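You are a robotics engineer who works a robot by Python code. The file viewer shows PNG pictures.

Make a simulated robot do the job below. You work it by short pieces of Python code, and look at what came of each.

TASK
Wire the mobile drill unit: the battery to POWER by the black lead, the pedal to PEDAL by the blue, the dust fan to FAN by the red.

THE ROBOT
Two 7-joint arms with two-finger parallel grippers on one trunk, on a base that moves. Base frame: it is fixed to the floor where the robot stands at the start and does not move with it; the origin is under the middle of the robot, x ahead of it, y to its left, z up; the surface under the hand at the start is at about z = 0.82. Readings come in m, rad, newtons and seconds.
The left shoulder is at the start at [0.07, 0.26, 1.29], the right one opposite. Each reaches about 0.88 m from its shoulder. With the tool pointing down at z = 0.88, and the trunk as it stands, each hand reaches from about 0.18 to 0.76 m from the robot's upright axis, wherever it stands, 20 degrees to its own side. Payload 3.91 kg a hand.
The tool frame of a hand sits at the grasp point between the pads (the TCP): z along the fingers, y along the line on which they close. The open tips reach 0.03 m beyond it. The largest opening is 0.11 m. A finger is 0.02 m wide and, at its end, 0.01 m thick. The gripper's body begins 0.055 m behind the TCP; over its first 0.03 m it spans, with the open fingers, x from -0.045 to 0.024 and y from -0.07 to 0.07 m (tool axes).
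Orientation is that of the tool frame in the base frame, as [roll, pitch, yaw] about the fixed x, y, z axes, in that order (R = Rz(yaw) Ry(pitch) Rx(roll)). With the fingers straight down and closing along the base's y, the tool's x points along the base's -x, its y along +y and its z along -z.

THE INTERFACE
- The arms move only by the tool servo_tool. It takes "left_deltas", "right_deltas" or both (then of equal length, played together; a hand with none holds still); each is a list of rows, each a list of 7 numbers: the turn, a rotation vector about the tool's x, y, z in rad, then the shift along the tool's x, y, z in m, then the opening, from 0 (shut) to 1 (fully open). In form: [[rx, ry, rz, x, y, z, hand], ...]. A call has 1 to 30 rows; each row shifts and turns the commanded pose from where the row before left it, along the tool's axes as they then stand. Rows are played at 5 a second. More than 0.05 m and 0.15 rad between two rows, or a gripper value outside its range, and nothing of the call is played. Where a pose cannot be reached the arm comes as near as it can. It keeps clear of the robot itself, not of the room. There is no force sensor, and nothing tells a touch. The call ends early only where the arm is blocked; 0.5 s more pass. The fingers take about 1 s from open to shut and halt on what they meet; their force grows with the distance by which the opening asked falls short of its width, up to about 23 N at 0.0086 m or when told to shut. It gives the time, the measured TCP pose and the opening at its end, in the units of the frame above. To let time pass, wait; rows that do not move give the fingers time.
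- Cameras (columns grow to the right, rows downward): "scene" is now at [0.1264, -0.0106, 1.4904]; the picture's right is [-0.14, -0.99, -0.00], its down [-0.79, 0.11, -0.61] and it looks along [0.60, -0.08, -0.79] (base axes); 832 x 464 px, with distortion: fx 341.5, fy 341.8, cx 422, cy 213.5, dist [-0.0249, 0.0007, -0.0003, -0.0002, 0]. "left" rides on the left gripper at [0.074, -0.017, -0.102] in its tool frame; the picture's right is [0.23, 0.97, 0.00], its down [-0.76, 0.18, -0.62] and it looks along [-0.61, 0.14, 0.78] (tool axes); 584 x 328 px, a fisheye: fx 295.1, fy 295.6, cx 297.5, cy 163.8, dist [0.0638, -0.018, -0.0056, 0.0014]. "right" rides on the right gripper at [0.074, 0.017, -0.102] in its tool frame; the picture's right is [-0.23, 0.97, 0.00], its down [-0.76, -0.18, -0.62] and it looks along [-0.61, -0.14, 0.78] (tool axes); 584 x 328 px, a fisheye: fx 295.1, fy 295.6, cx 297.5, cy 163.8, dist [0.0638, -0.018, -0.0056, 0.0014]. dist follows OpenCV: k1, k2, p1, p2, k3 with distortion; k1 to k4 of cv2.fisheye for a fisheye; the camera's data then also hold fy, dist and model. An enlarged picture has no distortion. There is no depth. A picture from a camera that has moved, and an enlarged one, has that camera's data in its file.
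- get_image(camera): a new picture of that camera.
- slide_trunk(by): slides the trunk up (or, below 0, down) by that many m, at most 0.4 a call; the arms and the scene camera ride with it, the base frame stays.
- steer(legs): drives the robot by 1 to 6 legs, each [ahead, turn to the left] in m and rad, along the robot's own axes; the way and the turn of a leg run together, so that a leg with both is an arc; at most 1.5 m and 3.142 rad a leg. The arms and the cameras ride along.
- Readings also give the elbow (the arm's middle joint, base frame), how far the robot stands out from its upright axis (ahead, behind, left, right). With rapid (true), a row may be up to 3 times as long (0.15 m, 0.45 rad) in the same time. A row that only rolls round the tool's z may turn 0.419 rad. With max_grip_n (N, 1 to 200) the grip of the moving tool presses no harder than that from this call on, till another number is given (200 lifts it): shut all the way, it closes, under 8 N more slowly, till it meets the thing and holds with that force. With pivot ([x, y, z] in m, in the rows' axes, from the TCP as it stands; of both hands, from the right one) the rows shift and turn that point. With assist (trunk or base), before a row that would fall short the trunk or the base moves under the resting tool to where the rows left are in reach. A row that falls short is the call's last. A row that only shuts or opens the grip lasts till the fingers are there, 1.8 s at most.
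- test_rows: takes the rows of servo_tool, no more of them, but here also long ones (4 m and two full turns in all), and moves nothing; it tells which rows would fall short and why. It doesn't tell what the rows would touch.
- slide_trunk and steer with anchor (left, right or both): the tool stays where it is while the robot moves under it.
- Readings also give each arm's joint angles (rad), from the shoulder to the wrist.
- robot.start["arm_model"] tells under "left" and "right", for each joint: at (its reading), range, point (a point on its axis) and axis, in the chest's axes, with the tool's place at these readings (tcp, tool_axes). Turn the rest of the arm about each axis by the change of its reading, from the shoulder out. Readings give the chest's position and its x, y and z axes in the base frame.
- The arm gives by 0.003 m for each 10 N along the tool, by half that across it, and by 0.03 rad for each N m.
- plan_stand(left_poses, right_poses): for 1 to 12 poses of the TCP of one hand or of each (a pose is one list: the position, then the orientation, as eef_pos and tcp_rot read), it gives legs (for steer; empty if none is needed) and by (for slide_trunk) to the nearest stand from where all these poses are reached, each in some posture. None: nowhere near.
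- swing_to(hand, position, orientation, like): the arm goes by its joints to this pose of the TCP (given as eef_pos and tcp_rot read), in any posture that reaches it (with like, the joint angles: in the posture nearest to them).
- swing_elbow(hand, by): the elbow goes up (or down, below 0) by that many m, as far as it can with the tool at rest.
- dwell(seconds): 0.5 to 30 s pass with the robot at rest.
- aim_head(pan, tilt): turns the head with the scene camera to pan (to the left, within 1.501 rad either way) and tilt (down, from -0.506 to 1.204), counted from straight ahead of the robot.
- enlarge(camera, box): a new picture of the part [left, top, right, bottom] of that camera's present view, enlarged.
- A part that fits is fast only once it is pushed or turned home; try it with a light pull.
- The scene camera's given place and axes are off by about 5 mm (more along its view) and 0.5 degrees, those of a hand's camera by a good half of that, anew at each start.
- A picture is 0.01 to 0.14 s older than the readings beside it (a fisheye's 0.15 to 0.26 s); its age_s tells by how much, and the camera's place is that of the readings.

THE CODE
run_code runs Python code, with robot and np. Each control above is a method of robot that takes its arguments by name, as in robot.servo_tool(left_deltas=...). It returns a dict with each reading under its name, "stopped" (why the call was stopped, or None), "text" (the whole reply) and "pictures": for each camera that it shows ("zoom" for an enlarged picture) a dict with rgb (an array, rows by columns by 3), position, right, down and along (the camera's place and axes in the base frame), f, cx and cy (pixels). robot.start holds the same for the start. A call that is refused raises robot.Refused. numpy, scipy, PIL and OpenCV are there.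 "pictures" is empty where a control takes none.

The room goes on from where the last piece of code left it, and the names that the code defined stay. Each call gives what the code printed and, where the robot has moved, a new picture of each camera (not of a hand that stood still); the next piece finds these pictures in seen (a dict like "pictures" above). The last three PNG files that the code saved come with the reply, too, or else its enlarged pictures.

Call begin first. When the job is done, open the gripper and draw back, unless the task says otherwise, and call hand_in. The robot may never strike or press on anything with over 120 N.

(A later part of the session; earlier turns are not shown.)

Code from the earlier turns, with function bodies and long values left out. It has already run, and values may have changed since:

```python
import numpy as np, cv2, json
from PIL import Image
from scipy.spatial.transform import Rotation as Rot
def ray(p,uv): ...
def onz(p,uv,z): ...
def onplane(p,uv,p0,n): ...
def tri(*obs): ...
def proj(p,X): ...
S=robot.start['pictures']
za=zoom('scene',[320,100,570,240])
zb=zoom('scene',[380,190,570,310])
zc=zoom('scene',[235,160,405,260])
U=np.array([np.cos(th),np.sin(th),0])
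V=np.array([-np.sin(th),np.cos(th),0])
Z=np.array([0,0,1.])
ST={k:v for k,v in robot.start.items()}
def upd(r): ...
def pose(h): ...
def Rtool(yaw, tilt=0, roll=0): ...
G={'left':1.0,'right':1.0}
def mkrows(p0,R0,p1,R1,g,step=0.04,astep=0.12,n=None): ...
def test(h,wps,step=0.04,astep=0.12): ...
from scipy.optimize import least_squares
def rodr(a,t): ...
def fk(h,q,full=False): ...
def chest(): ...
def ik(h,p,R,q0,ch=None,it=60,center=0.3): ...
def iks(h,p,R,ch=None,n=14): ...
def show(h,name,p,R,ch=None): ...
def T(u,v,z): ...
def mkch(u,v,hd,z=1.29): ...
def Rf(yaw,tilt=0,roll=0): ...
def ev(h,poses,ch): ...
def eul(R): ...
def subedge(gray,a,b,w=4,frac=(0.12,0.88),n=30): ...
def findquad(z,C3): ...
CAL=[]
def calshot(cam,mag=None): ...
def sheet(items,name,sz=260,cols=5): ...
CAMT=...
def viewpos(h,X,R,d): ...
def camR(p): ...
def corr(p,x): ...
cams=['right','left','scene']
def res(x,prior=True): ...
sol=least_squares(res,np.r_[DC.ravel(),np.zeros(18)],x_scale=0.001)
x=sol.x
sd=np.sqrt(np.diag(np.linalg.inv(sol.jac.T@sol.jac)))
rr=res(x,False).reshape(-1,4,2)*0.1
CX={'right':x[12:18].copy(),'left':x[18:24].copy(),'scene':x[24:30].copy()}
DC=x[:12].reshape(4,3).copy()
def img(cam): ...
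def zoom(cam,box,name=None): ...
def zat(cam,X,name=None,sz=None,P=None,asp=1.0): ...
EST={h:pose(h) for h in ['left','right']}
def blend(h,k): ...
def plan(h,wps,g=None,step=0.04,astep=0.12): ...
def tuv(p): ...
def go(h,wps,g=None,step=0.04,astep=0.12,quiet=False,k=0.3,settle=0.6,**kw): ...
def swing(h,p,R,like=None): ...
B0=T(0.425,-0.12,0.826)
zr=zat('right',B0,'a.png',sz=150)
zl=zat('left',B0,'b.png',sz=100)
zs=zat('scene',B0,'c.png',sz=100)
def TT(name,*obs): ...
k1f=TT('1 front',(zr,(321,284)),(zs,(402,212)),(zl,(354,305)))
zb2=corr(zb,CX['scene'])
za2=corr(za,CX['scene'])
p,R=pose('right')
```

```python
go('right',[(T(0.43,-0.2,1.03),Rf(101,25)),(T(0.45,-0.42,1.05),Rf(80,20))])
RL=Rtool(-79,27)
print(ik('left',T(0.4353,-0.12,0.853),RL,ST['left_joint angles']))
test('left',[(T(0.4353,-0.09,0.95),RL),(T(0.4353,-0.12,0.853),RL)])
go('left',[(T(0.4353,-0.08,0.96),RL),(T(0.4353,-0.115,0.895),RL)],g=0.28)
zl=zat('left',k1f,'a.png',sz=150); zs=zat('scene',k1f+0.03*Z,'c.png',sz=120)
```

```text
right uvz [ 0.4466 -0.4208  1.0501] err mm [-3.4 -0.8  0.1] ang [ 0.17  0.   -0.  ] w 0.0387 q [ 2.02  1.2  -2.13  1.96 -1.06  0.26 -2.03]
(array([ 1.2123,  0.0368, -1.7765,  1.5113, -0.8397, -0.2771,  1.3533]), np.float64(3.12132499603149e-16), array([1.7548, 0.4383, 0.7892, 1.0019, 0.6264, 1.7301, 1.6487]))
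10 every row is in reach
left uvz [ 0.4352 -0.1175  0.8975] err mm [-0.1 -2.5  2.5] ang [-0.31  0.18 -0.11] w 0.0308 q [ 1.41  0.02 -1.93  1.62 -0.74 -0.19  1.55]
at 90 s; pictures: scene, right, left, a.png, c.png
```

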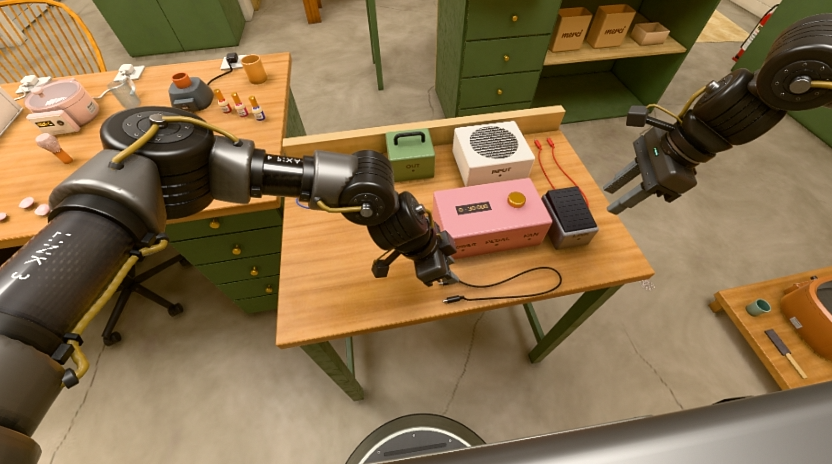

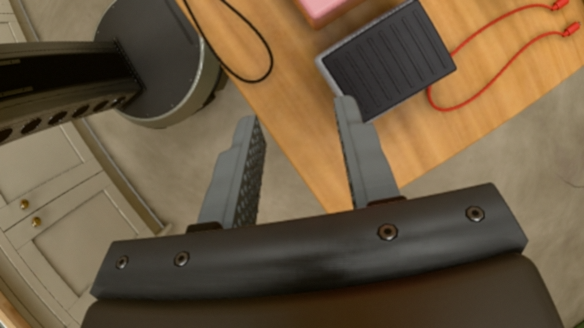

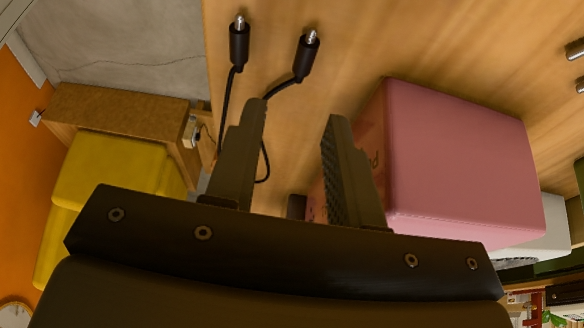

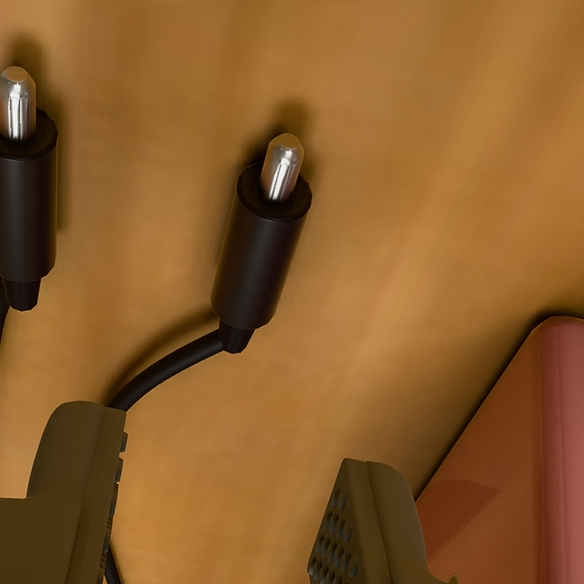

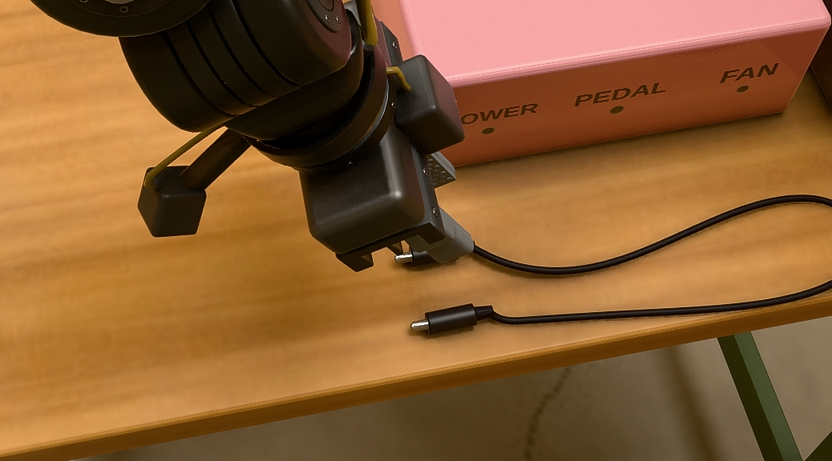

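```python
print(tuv(onz(zl,(286,150),0.8262)),tuv(onz(zl,(274,190),0.8262)))
go('left',[(T(0.4353,-0.120,0.865),RL)],step=0.02)
go('left',[(T(0.4353,-0.120,0.8545),RL)],step=0.006)
zl=zat('left',k1f,'a.png',sz=110); zs=zat('scene',k1f+0.02*Z,'c.png',sz=90)
```

```text
[ 0.434  -0.1096  0.8262] [ 0.4341 -0.117   0.8262]
left uvz [ 0.4351 -0.1203  0.8634] err mm [-0.2 -0.3 -1.6] ang [-0.31  0.18 -0.11] w 0.0308 q [ 1.36 -0.   -1.98  1.56 -0.68 -0.19  1.5 ]
left uvz [ 0.4326 -0.1213  0.8555] err mm [-2.7 -1.3  1. ] ang [ 0.23  0.39 -0.27] w 0.0308 q [ 1.34 -0.01 -1.99  1.54 -0.67 -0.2   1.49]
at 93 s; pictures: scene, left, a.png, c.png
```

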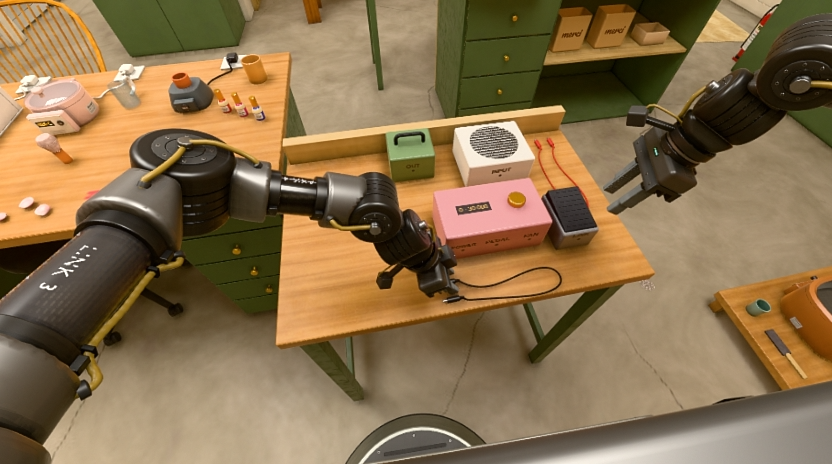

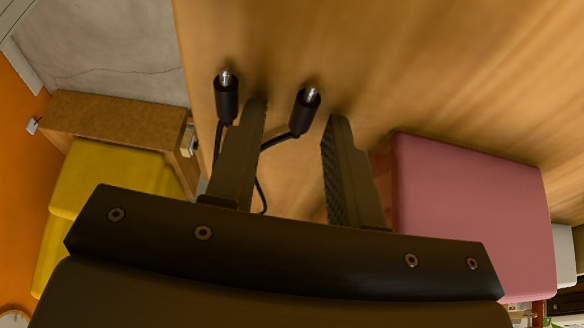

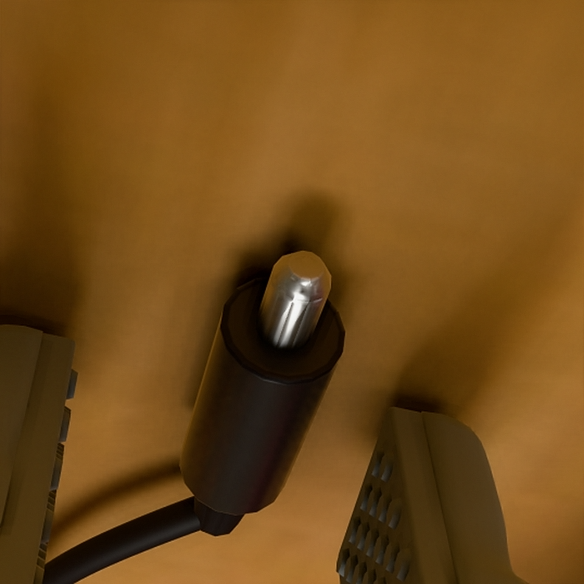

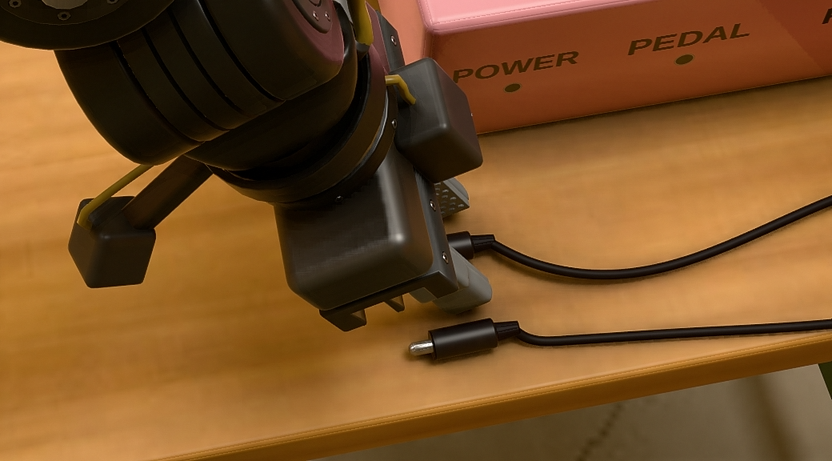

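```python
def rel(h,d,g=None,R=None,**kw):
    p,R0=EST[h]; kw.setdefault('k',0.0)
    return go(h,[(p+T(*d),R0 if R is None else R)],g=g,**kw)
def grip(h,g,**kw):
    G[h]=g; r=upd(robot.servo_tool(**{h+'_deltas':[[0,0,0,0,0,0,g]]*2},**kw)); upd(robot.dwell(seconds=0.6)); print(h,'width',ST[h+'_grip_width']); return r
rel('left',(0,0,-0.001))
grip('left',0.0)
zl=zat('left',k1f,'a.png',sz=110)
rel('left',(0,0.004,0.012),step=0.006)
zl2=zat('left',k1f+0.012*Z,'b.png',sz=110)
```

```text
left uvz [ 0.433  -0.1209  0.8538] err mm [-1.4 -0.5  0. ] ang [ 0.16  0.27 -0.19] w 0.0308 q [ 1.34 -0.01 -1.99  1.53 -0.67 -0.2   1.48]
left width 0.0109
left uvz [ 0.4332 -0.1171  0.865 ] err mm [-1.3 -0.8 -0.8] ang [ 0.16  0.27 -0.19] w 0.0109 q [ 1.36  0.   -1.97  1.57 -0.69 -0.2   1.5 ]
at 97 s; pictures: scene, left, a.png, b.png
```

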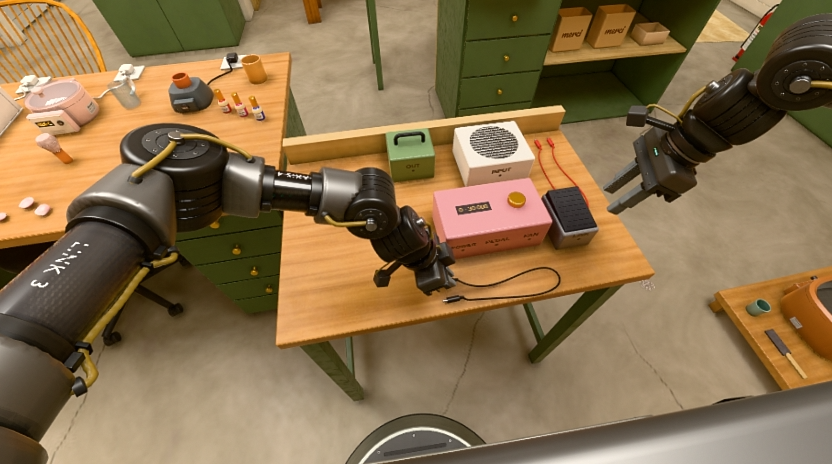

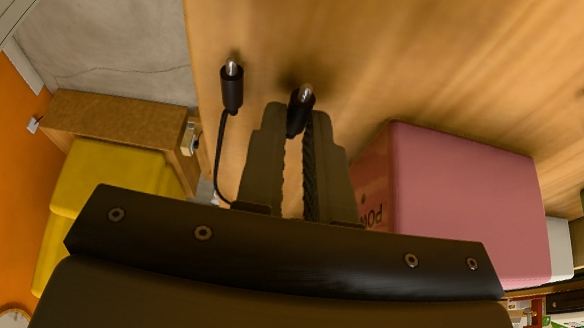

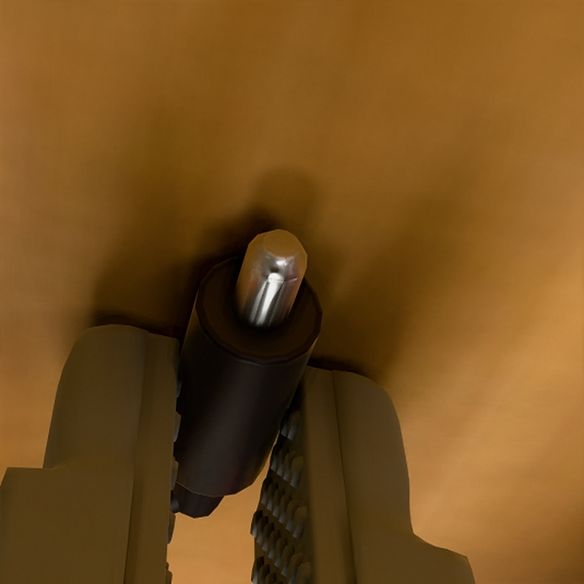

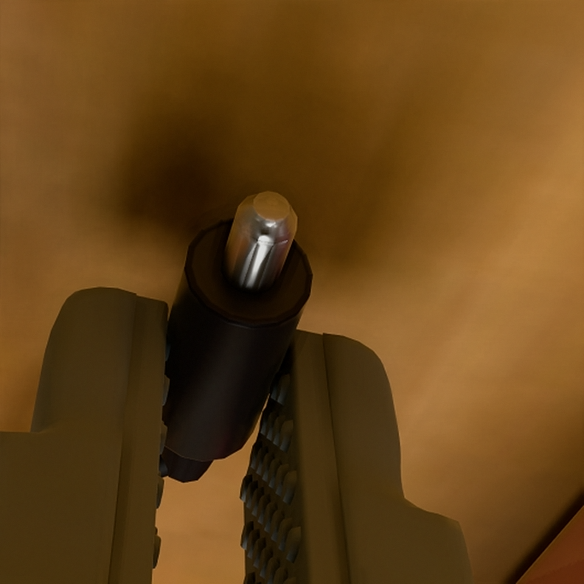

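```python
RL2=Rtool(-100,27)
go('left',[(T(0.437,-0.07,0.872),RL),(T(0.462,-0.005,0.868),RL2)],step=0.02,astep=0.08)
go('left',[(T(0.462,-0.005,0.854),RL2)],step=0.005)
grip('left',0.25)
rel('left',(0,0.005,0.05),step=0.015)
go('left',[(T(0.50,0.17,0.96),Rtool(-79,30))],g=1.0)
zs=zat('scene',T(0.44,-0.08,0.826),'c.png',sz=140,asp=1.8)
```

```text
left uvz [ 0.458  -0.0051  0.868 ] err mm [-4.  -0.1  0. ] ang [ 0.23 -0.12  0.26] w 0.0109 q [ 1.45  0.23 -2.08  1.63 -0.63  0.09  1.05]
left uvz [ 0.4605 -0.0042  0.8548] err mm [-1.5  0.8  0.8] ang [ 0.23 -0.12  0.26] w 0.0109 q [ 1.43  0.22 -2.09  1.59 -0.62  0.09  1.03]
left width 0.028
left uvz [ 0.4605 -0.0005  0.9015] err mm [-1.  -0.8 -2.7] ang [ 0.16 -0.09  0.18] w 0.028 q [ 1.52  0.26 -2.06  1.69 -0.66  0.11  1.09]
left uvz [0.5022 0.1729 0.9579] err mm [ 2.2  2.9 -2.1] ang [-0.23  0.14 -0.21] w 0.1099 q [ 1.61  0.75 -2.05  1.87 -0.66  0.13  1.13]
at 107 s; pictures: scene, left, c.png
```

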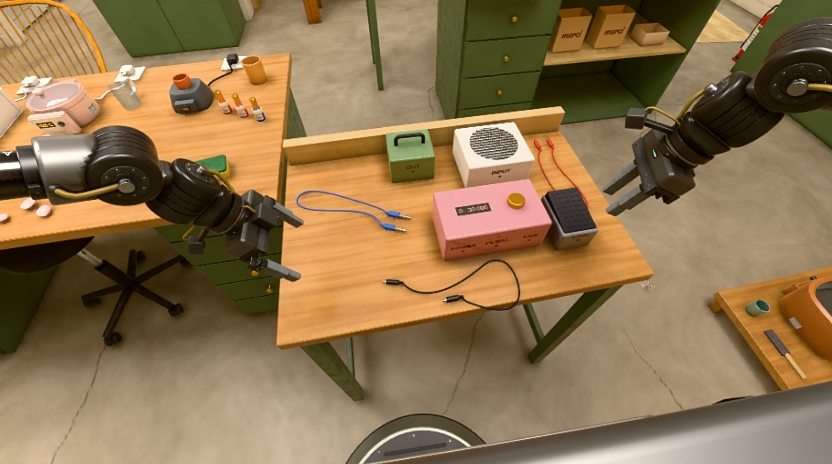

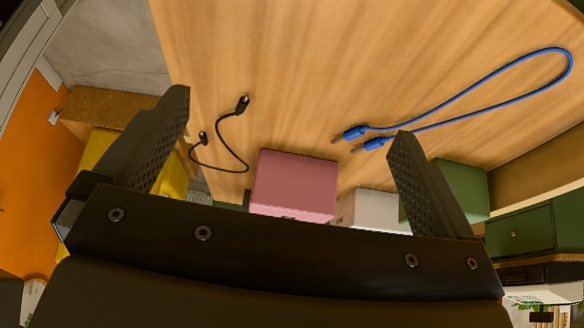

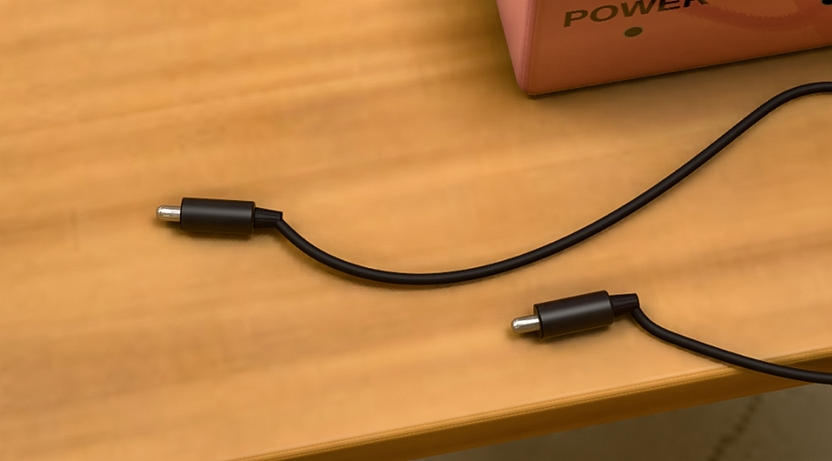

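```python
ZP=0.8262
f=onz(zs,(181,214),ZP); b=onz(zs,(255,217),ZP); d=(f-b)/np.linalg.norm(f-b); yaw=np.degrees(np.arctan2(d[1],d[0])); print(tuv(f),tuv(b),yaw)
def grasp_pose(front,yaw,tilt,margin=0.0025,ztab=0.8205,clear=0.0012):
    t=np.radians(tilt); d=np.array([np.cos(np.radians(yaw)),np.sin(np.radians(yaw)),0])
    a=0.03*np.sin(t)+0.01*np.cos(t)+margin
    p=np.array(front)-a*d; p[2]=ztab+clear+0.03*np.cos(t)+0.01*np.sin(t)-0.0005
    return p,Rf(yaw,tilt)
pg,Rg=grasp_pose(f,yaw,20); print(tuv(pg))
go('right',[(T(0.45,-0.2,1.03),Rg),(pg+0.10*Z,Rg),(pg+0.035*Z,Rg)],g=0.28)
zr=zat('right',f,'a.png',sz=110); zl=zat('left',f+0.015*Z,'b.png',sz=110)
```

```text
[0.46   0.0016 0.8262] [ 0.4543 -0.0242  0.8262] 88.44041040235031
[ 0.4552 -0.02    0.8528]
right uvz [ 0.4526 -0.0197  0.8899] err mm [-2.7  0.4  2.1] ang [-0.28  0.26 -0.06] w 0.0305 q [ 1.51  0.18 -2.03  1.81 -0.78 -0.22 -1.43]
at 111 s; pictures: scene, right, a.png, b.png
```

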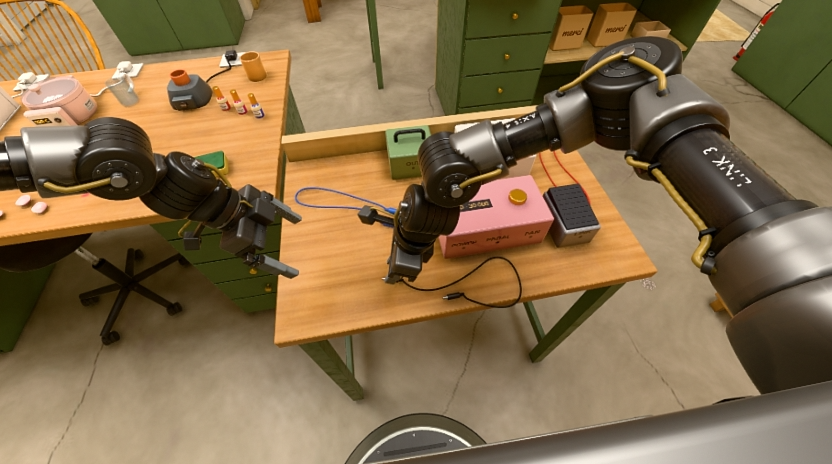

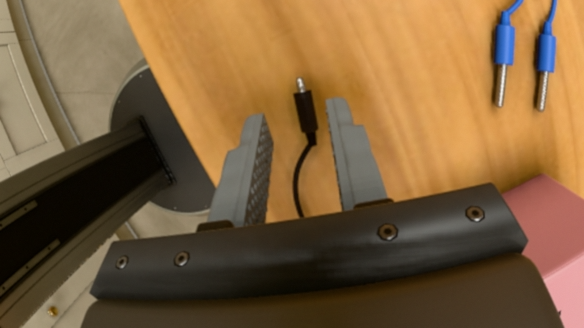

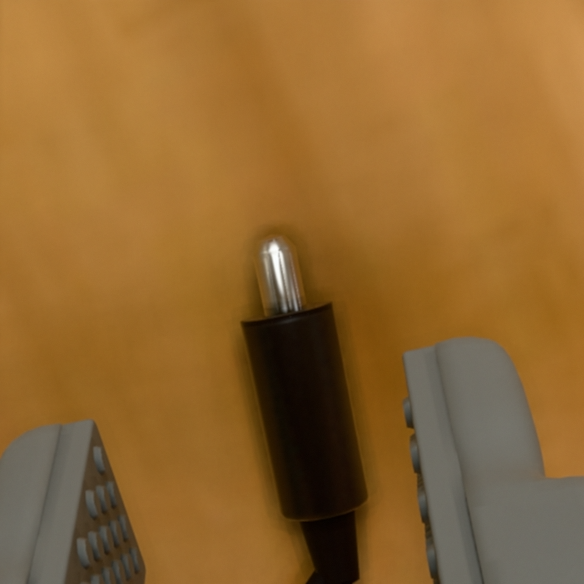

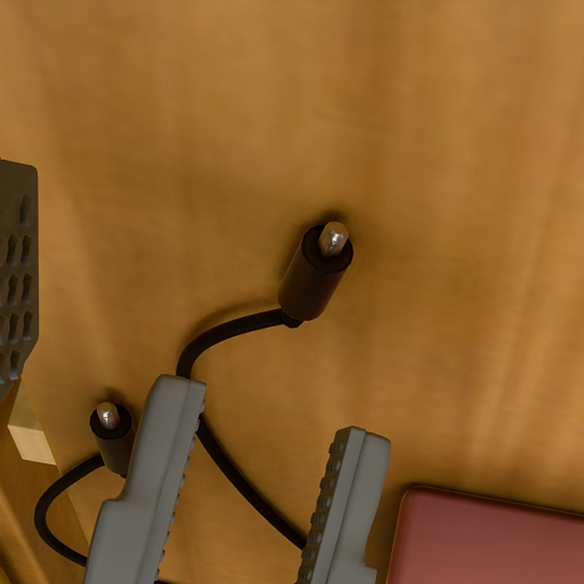

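```python
CT={}
for h in ['left','right']:
    L=[(ps[1].T@(z['position']-ps[0]),ps[1].T@camR(z)) for c,z,q,ps in CAL if c==h]
    Rm=Rot.from_matrix([l[1] for l in L]).mean().as_matrix()
    d0=dict(position=CAMT[h][0],right=Rm[:,0],down=Rm[:,1],along=Rm[:,2]); print(np.mean([l[0] for l in L],0),Rm.T)
    CT[h]=corr(d0,CX[h])
def intool(h,z):
    q=dict(z); q.update(CT[h]); return q
def inest(h,z,P=None):
    p,R=EST[h] if P is None else P; c=CT[h]; q=dict(z); q['position']=p+R@c['position']
    for k in ['right','down','along']: q[k]=R@c[k]
    return q
ze=inest('right',zr)
f1=onz(ze,(287,313),ZP); b1=onz(ze,(324,508),ZP); t1=onz(ze,(274,235),ZP); print(tuv(f1),tuv(b1),tuv(t1),np.linalg.norm(f1-b1),np.degrees(np.arctan2(*(t1-b1)[1::-1])))
print(tuv(onz(zr,(287,313),ZP)))
TT('front',(zr,(287,313)),(zl,(327,248)))
print('dia',np.hypot(332-242,322-303)/zr['f']*((f1-ze['position'])@ze['along']))
yaw=np.degrees(np.arctan2(*(t1-b1)[1::-1]))
pg,Rg=grasp_pose(f1,yaw,20); print(tuv(pg))
go('right',[(pg+0.008*Z,Rg)],step=0.01,k=0.2)
zr=zat('right',f,'a.png',sz=110); zl=zat('left',f,'b.png',sz=70)
```

```text
[ 0.0739 -0.0179 -0.1029] [[ 0.2269  0.9739 -0.001 ]
 [-0.7616  0.1768 -0.6235]
 [-0.607   0.1422  0.7819]]
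[ 0.0736  0.0177 -0.102 ] [[-0.2274  0.9738 -0.0002]
 [-0.7619 -0.178  -0.6228]
 [-0.6065 -0.1415  0.7824]]
[0.4616 0.0014 0.8262] [ 0.4558 -0.0229  0.8262] [0.464  0.0104 0.8262] 0.024947633743506486 86.97338318309055
[0.4595 0.0011 0.8262]
front uvz [0.4604 0.001  0.8247] [0.001, 0.001]
dia 0.01137324100982368
[ 0.4563 -0.0201  0.8528]
right uvz [ 0.4558 -0.0191  0.8614] err mm [-0.4  1.1  0.6] ang [ 0.11  0.03 -0.16] w 0.0305 q [ 1.45  0.18 -2.05  1.75 -0.74 -0.26 -1.46]
at 112 s; pictures: scene, right, a.png, b.png
```

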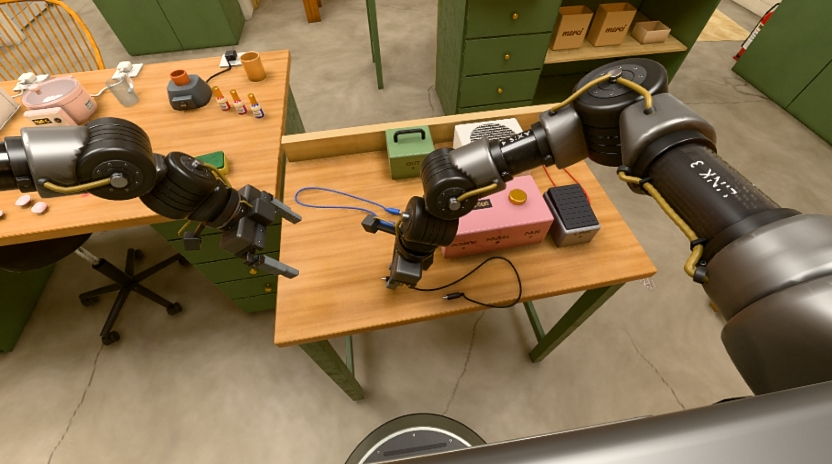

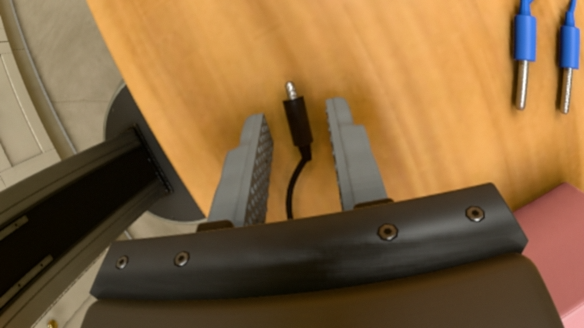

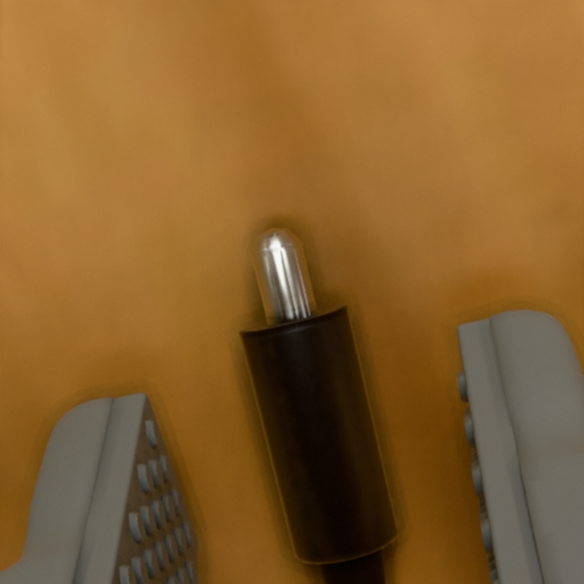

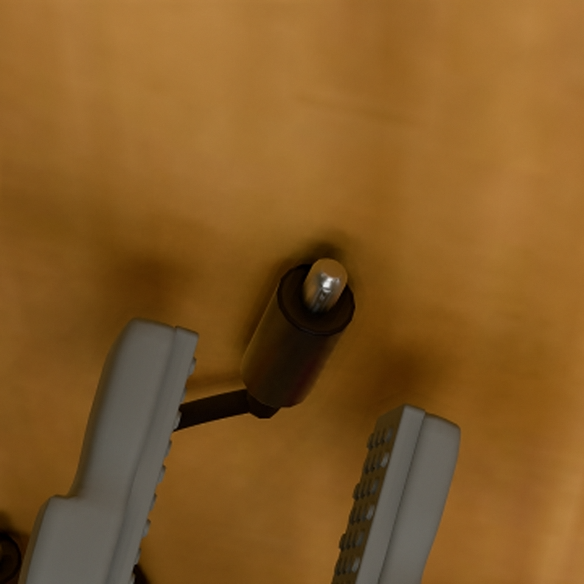

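```python
c1=TT('c1',(zr,(146,394)),(zl,(198,333))); c2=TT('c2',(zr,(458,325)),(zl,(405,405))); ff=TT('front',(zr,(293,319)),(zl,(316,299)))
p,R=EST['right']; dd=np.array([np.cos(np.radians(yaw)),np.sin(np.radians(yaw)),0]); ss=np.cross(Z,dd)
m=(c1+c2)/2-ff; print('corner mid rel. to plug front: along,side,z',m@dd,m@ss,m[2])
zt=intool('right',zr)
print(onplane(zt,(146,394),[0,-0.01525-0.0005,0],np.array([0,1.,0])))
print(R.T@(c1-p),R.T@(c2-p))
```

```text
c1 uvz [0.4449 0.0008 0.8348] [0.0011, 0.0011]
c2 uvz [ 0.4763 -0.0068  0.8352] [0.0009, 0.0009]
front uvz [0.4605 0.0004 0.8246] [0.0011, 0.0011]
corner mid rel. to plug front: along,side,z -0.003214337760441118 -0.0008742340879969357 0.010432965769945013
[ 0.0099 -0.0157  0.0285]
[ 0.0074 -0.016   0.0305] [0.0077 0.0163 0.0301]
at 112 s; pictures: none, as the robot has not moved
```

```python
p,R=EST['right']
go('right',[(p-0.0083*Z+0.0005*ss,R)],step=0.004,k=0)
grip('right',0.0)
zr0=zat('right',f,None,sz=110)
rel('right',(0,0,0.02),step=0.007)
zr=zat('right',f+0.02*Z,'a.png',sz=110); zl=zat('left',f+0.02*Z,'b.png',sz=70)
Image.fromarray(np.hstack([zr0['rgb'],zr['rgb']])).save('a.png')
```

```text
right uvz [ 0.4547 -0.0204  0.8527] err mm [-1.  -0.6  0.1] ang [ 0.09  0.07 -0.16] w 0.0305 q [ 1.43  0.18 -2.06  1.73 -0.73 -0.26 -1.48]
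right width 0.011
right uvz [ 0.455  -0.0203  0.8712] err mm [-0.7 -0.5 -1.4] ang [ 0.09  0.07 -0.16] w 0.011 q [ 1.47  0.19 -2.04  1.78 -0.76 -0.26 -1.44]
at 117 s; pictures: scene, right, b.png, a.png
```

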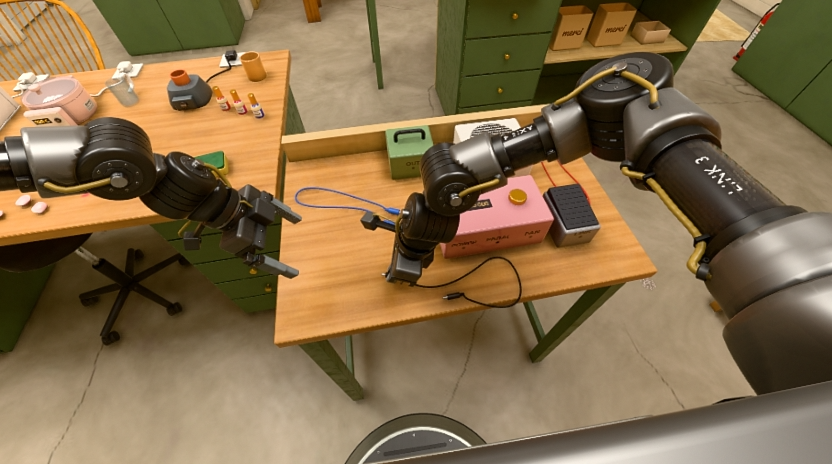

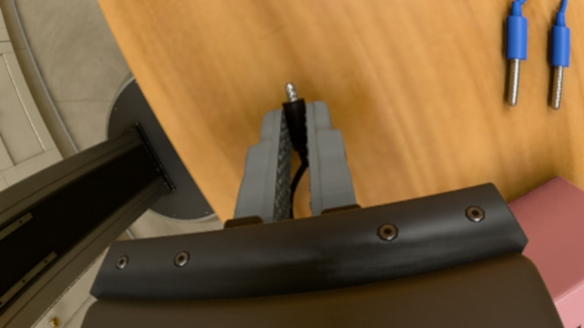

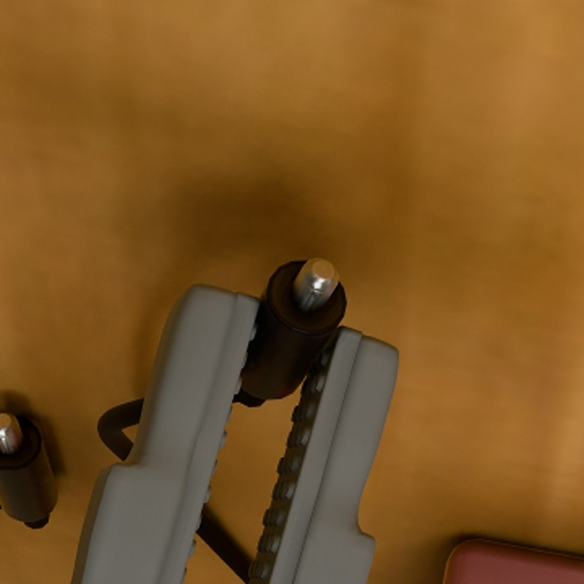

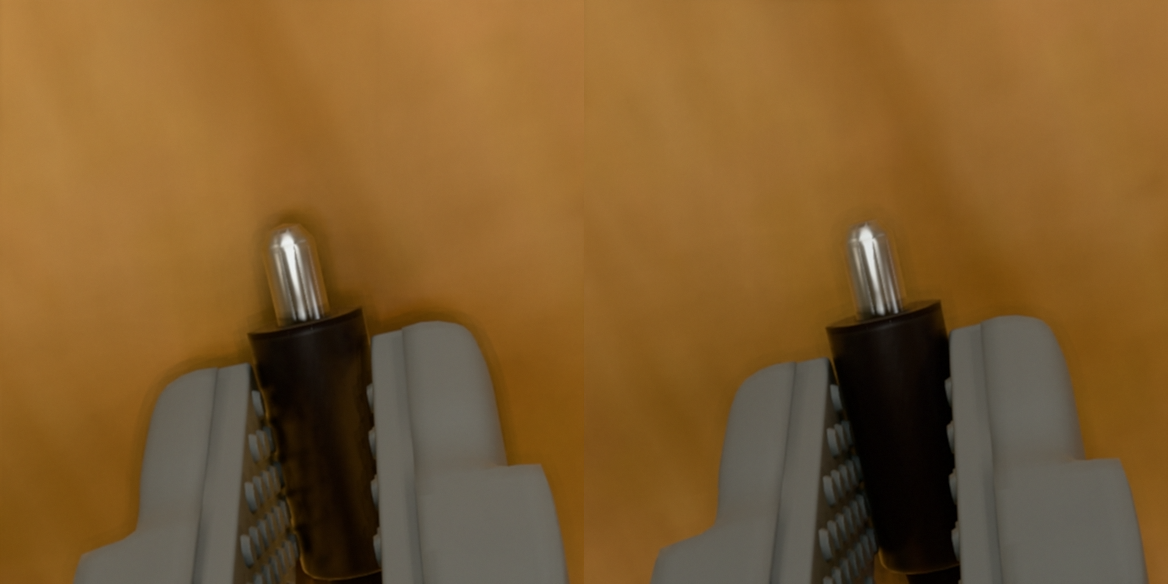

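```python
p,R=EST['right']
tipw=TT('tip',(zr,(865-584,222)),(zl,(322,270)))
TIP=Rf(0,20).T@np.array([0.0197+0.0032+0.010,0,-0.0263]); print(TIP,R.T@(tipw-p))
OUT=TT('OUT',(corr(zc,CX['scene']),(637,67)),(corr(S['left'],CX['left']),(208,139)))
for n,uv in [('bat FL',(101,294)),('bat FR',(234,262))]: print(n,tuv(onz(za2,uv,0.822)))
Ri=Rf(11.5,20)
ppre=OUT-0.045*U-Ri@TIP; print(tuv(ppre))
RV=Rtool(-55,25); pv=viewpos('left',OUT,RV,0.33)+0.03*Z; print(tuv(pv),ik('left',pv,RV,ST['left_joint angles']))
go('right',[(T(0.48,-0.03,0.90),Rf(60,20)),(T(0.55,-0.06,0.91),Rf(25,20)),(T(0.61,-0.08,0.905),Ri),(ppre,Ri)],step=0.015,astep=0.07)
go('left',[(pv,RV)])
zr=zat('right',OUT-0.02*U,'a.png',sz=130); zl=zat('left',OUT-0.025*U,'b.png',sz=100)
```

```text
tip uvz [0.4626 0.0094 0.845 ] [0.0003, 0.0003]
[0.0219 0.     0.036 ] [ 0.0187 -0.0003  0.0363]
OUT uvz [ 0.7402 -0.0998  0.855 ] [0.0015, 0.0015]
bat FL [ 0.7381 -0.0468  0.822 ]
bat FR [ 0.7372 -0.155   0.822 ]
[ 0.6623 -0.1002  0.8813]
[0.6396 0.0528 0.973 ] (array([ 1.584 ,  0.3121, -1.8623,  1.355 , -0.855 ,  0.0934,  1.5434]), np.float64(1.765324109392188e-16), array([1.383 , 0.7135, 0.7034, 1.1583, 0.611 , 1.9137, 1.4586]))
right uvz [ 0.6616 -0.1003  0.8836] err mm [-0.7 -0.1  2.3] ang [ 0.02 -0.28 -0.11] w 0.011 q [ 1.42  0.06 -1.92  1.04 -0.98 -0.24 -0.62]
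left uvz [0.6374 0.0538 0.9729] err mm [-2.2  0.9 -0.1] ang [ 0.03  0.19 -0.1 ] w 0.1099 q [ 1.59  0.3  -1.96  1.35 -0.77  0.12  1.57]
at 125 s; pictures: scene, right, left, a.png, b.png
```

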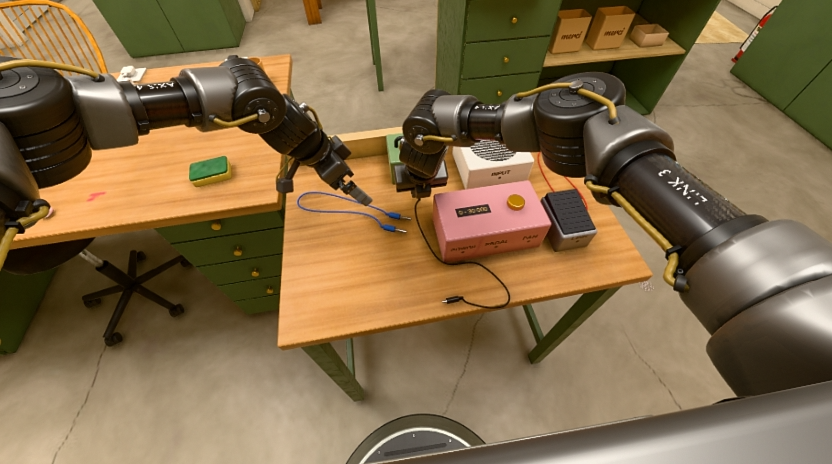

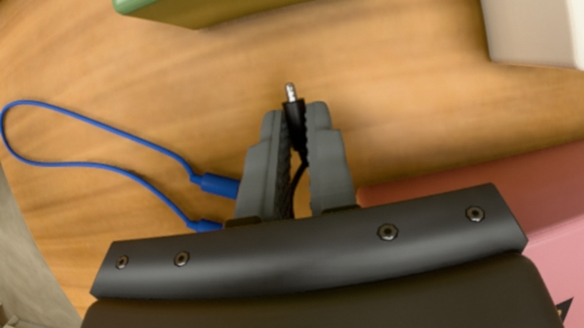

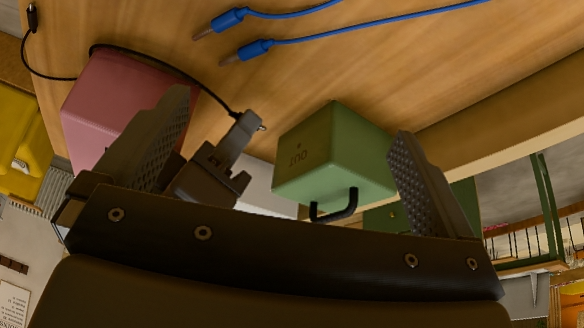

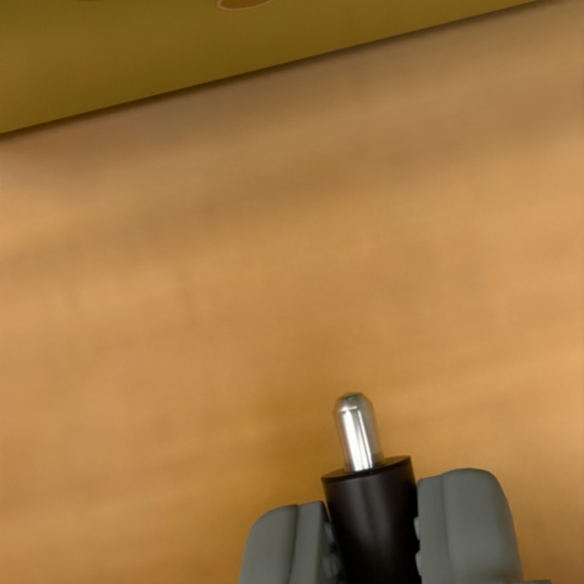

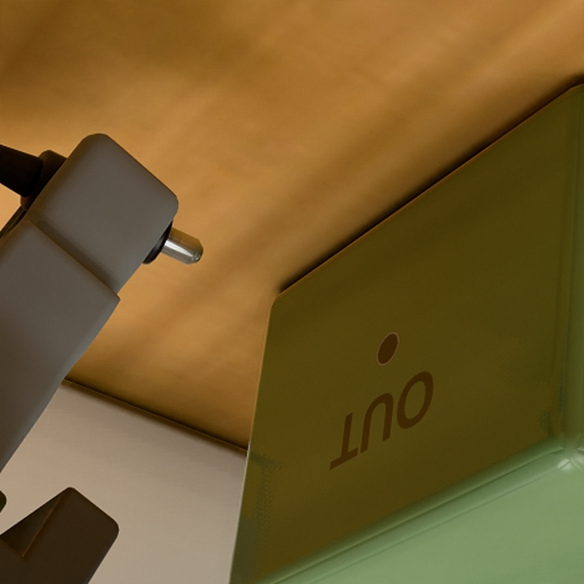

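```python
def edgeyaw(z,a,b,h=0.8215):
    A=onz(z,a,h);B=onz(z,b,h); d=B-A
    if d@V<0: d=-d
    return tuv(A),tuv(B),np.degrees(np.arctan2(d[1],d[0]))-90
print(edgeyaw(zr,(0,133),(540,2))); print(edgeyaw(inest('right',zr),(0,133),(540,2))); print(edgeyaw(zl,(281,291),(572,87)))
TT('tip',(zr,(351,394)),(zl,(200,253)))
p,R=EST['right']; ze=inest('right',zr)
tp=p+R@TIP
a=onz(ze,(351,394),tp[2]); b=onz(ze,(367,467),tp[2]); print(tuv(a),tuv(b),tuv(tp))
rel('right',(0.02,0,0),step=0.01)
zr=zat('right',OUT-0.015*U,'a.png',sz=100); zl=zat('left',OUT-0.015*U,'b.png',sz=60)
```

```text
(array([ 0.7375, -0.053 ,  0.8215]), array([ 0.7365, -0.1335,  0.8215]), np.float64(10.198337313377337))
(array([ 0.7386, -0.0531,  0.8215]), array([ 0.7375, -0.1327,  0.8215]), np.float64(10.160202949124084))
(array([ 0.7376, -0.1469,  0.8215]), array([ 0.7397, -0.0476,  0.8215]), np.float64(9.693988429852453))
tip uvz [ 0.6923 -0.0999  0.8554] [0.0009, 0.0009]
[ 0.6931 -0.0999  0.8557] [ 0.6839 -0.1     0.8557] [ 0.695  -0.0999  0.8557]
right uvz [ 0.6806 -0.0981  0.8832] err mm [-1.4  2.1  1.2] ang [-0.13 -0.29 -0.08] w 0.011 q [ 1.4   0.   -1.95  0.87 -0.94 -0.17 -0.7 ]
at 127 s; pictures: scene, right, a.png, b.png
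```

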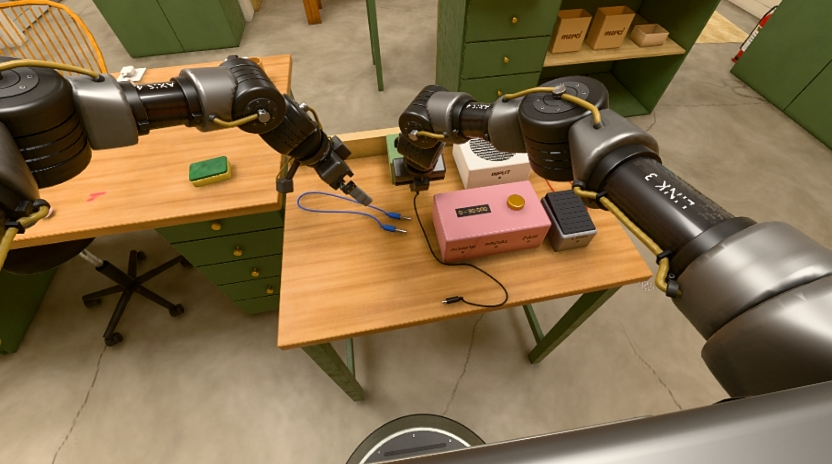

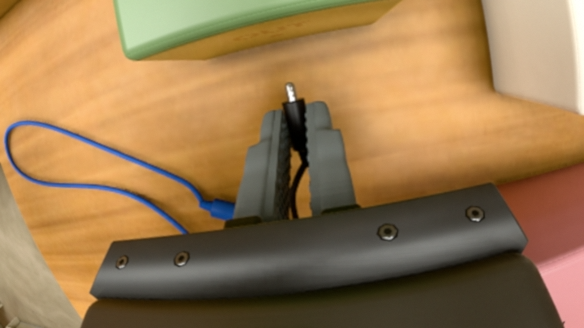

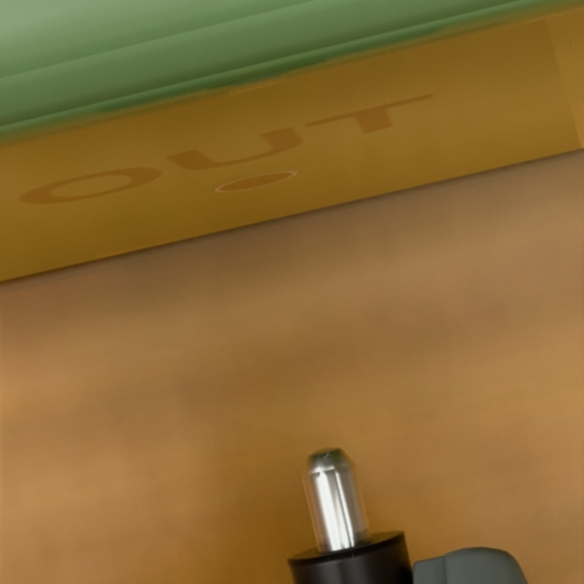

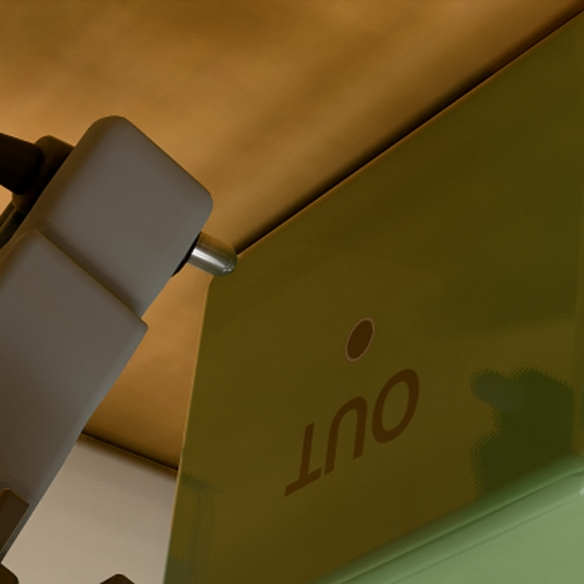

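```python
H=TT('hole',(zr,(257,181)),(zl,(360,339))); tp=TT('tip',(zr,(327,449)),(zl,(234,264)))
print('offset mm',tuv(H-tp)*1000,'hole dia',np.hypot(298-215,190-173)/zr['f']*((H-zr['position'])@zr['along']))
def linedir(o1,o2):
    ns=[]
    for z,a,b in (o1,o2): ns.append(np.cross(ray(z,a)[1],ray(z,b)[1]))
    d=np.cross(*ns); d/=np.linalg.norm(d)
    if d@U<0:d=-d
    return d,np.degrees(np.arctan2(d[1],d[0])),np.degrees(np.arcsin(d[2]))
z2=zat('left',tp-0.015*U,None,sz=40)
Image.fromarray(cv2.resize(np.clip(z2['rgb']*1.6,0,255).astype(np.uint8),None,fx=2,fy=2,interpolation=cv2.INTER_CUBIC)).save('a.png'); print(z2['rgb'].shape,z2['f'])
print(linedir((zr,(327,449),(346,545)),(zl,(234,264),(195,249))))
```

```text
hole uvz [ 0.7368 -0.0989  0.8584] [0.0003, 0.0003]
tip uvz [ 0.7131 -0.0997  0.8549] [0.0005, 0.0005]
offset mm [23.7297  0.7171  3.5079] hole dia 0.007551197870133306
(584, 584, 3) 2178.6
(array([ 0.9804,  0.1847, -0.0688]), np.float64(10.672000044502708), np.float64(-3.94468921657514))
at 127 s; pictures: a.png
```

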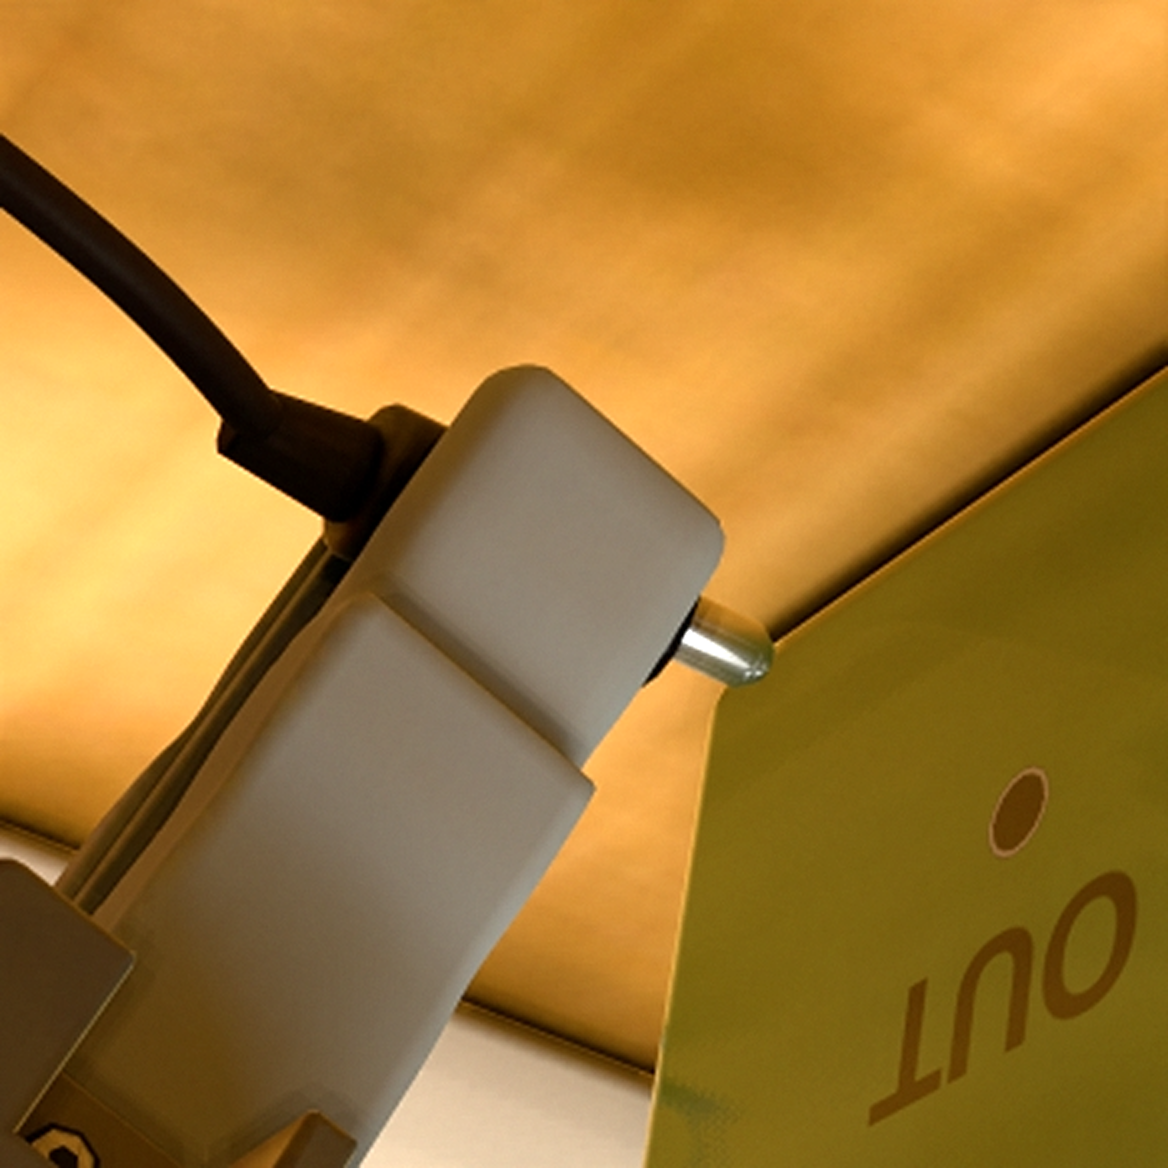

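```python
d,yw,pt=linedir((zr,(327,449),(346,545)),(z2,(767/2,660/2),(243/2,418/2))); print(d,yw,pt)
def turn_about(h,pivot,yaw=0,pitch=0,shift=(0,0,0),**kw):
    p,R=EST[h]
    dR=Rot.from_euler('z',yaw,degrees=True).as_matrix()@Rot.from_rotvec(-np.radians(pitch)*V).as_matrix()
    kw.setdefault('k',0.0); kw.setdefault('step',0.005); kw.setdefault('astep',0.03)
    return go(h,[(pivot+dR@(p-pivot)+T(*shift),dR@R)],**kw)
off=tuv(H-tp)
turn_about('right',tp,yaw=-1.0,pitch=-pt,shift=(off[0]-0.006,off[1],off[2]))
def look(X,szr=90,szl=50,gain=1.4,other='left',own='right'):
    global zr,zl
    zr=zat(own,X,None,sz=szr); zl=zat(other,X,None,sz=szl)
    Image.fromarray(zr['rgb']).save('a.png'); Image.fromarray(np.clip(zl['rgb']*gain,0,255).astype(np.uint8)).save('b.png')
look(H-0.008*U,szr=60,szl=40)
```

```text
[ 0.9841  0.1776 -0.0021] 10.232130063492912 -0.12118971078810713
right uvz [ 0.6989 -0.0993  0.8846] err mm [-0.8 -0.4 -0.8] ang [-0.01 -0.08 -0.28] w 0.011 q [ 1.39 -0.05 -1.96  0.72 -0.94 -0.1  -0.75]
at 129 s; pictures: scene, right, a.png, b.png
```

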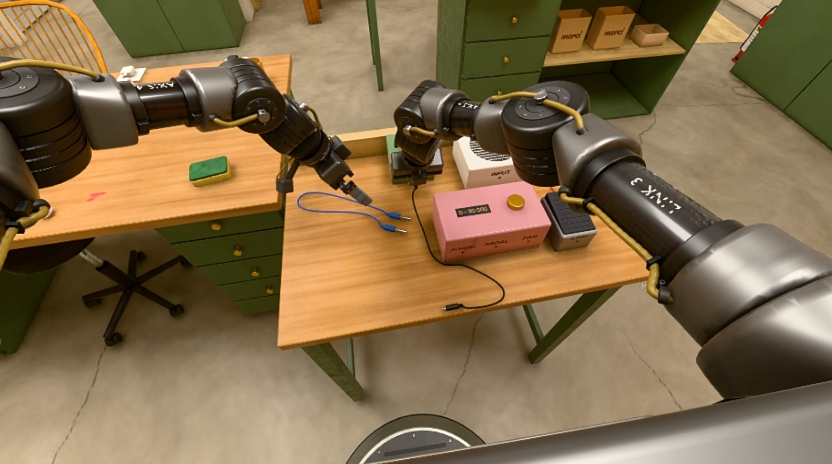

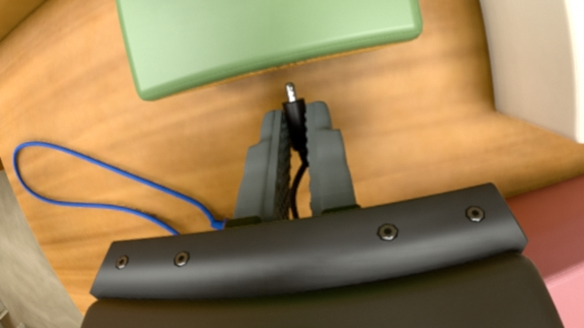

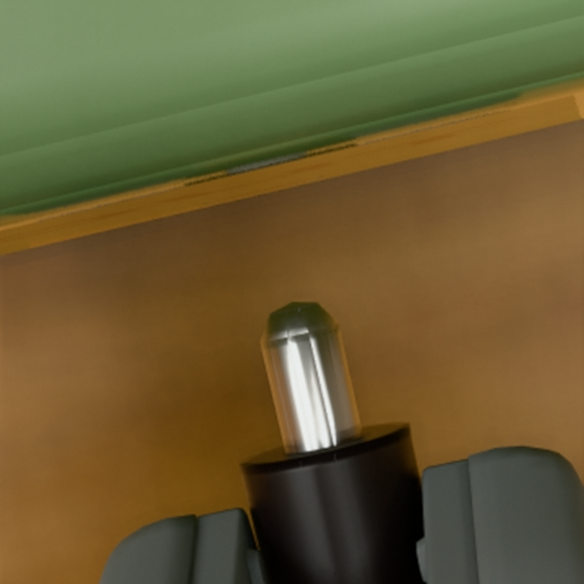

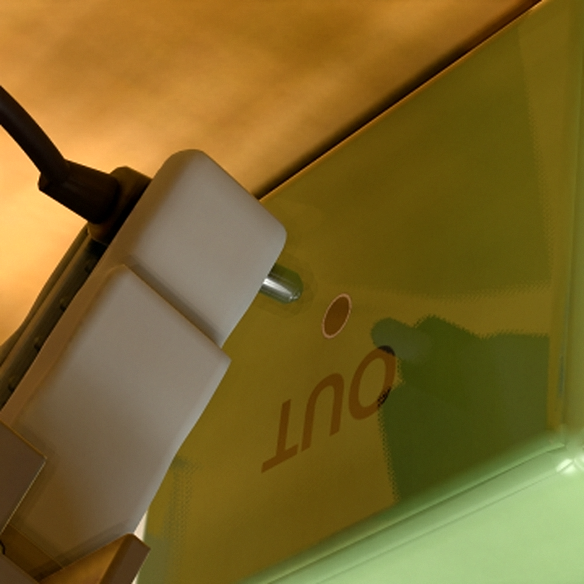

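```python
tp=TT('tip',(zr,(294,304)),(zl,(298,291))); H2=TT('hole',(zr,(266,178)),(zl,(337,316))); print(tuv(H2-tp)*1000)
c=zr['rgb'][120:240,160:380].astype(float); c=(c-c.min())/(c.max()-c.min())*255
Image.fromarray(cv2.resize(c.astype(np.uint8),None,fx=4,fy=4,interpolation=cv2.INTER_CUBIC)).save('a.png')
zs=zat('scene',T(0.40,-0.17,0.826),'c.png',sz=130,asp=1.8)
```

```text
tip uvz [ 0.7289 -0.0986  0.8577] [0.0004, 0.0004]
hole uvz [ 0.7369 -0.0989  0.8587] [0.0002, 0.0002]
[ 7.9716 -0.2687  1.0242]
at 129 s; pictures: a.png, c.png
```

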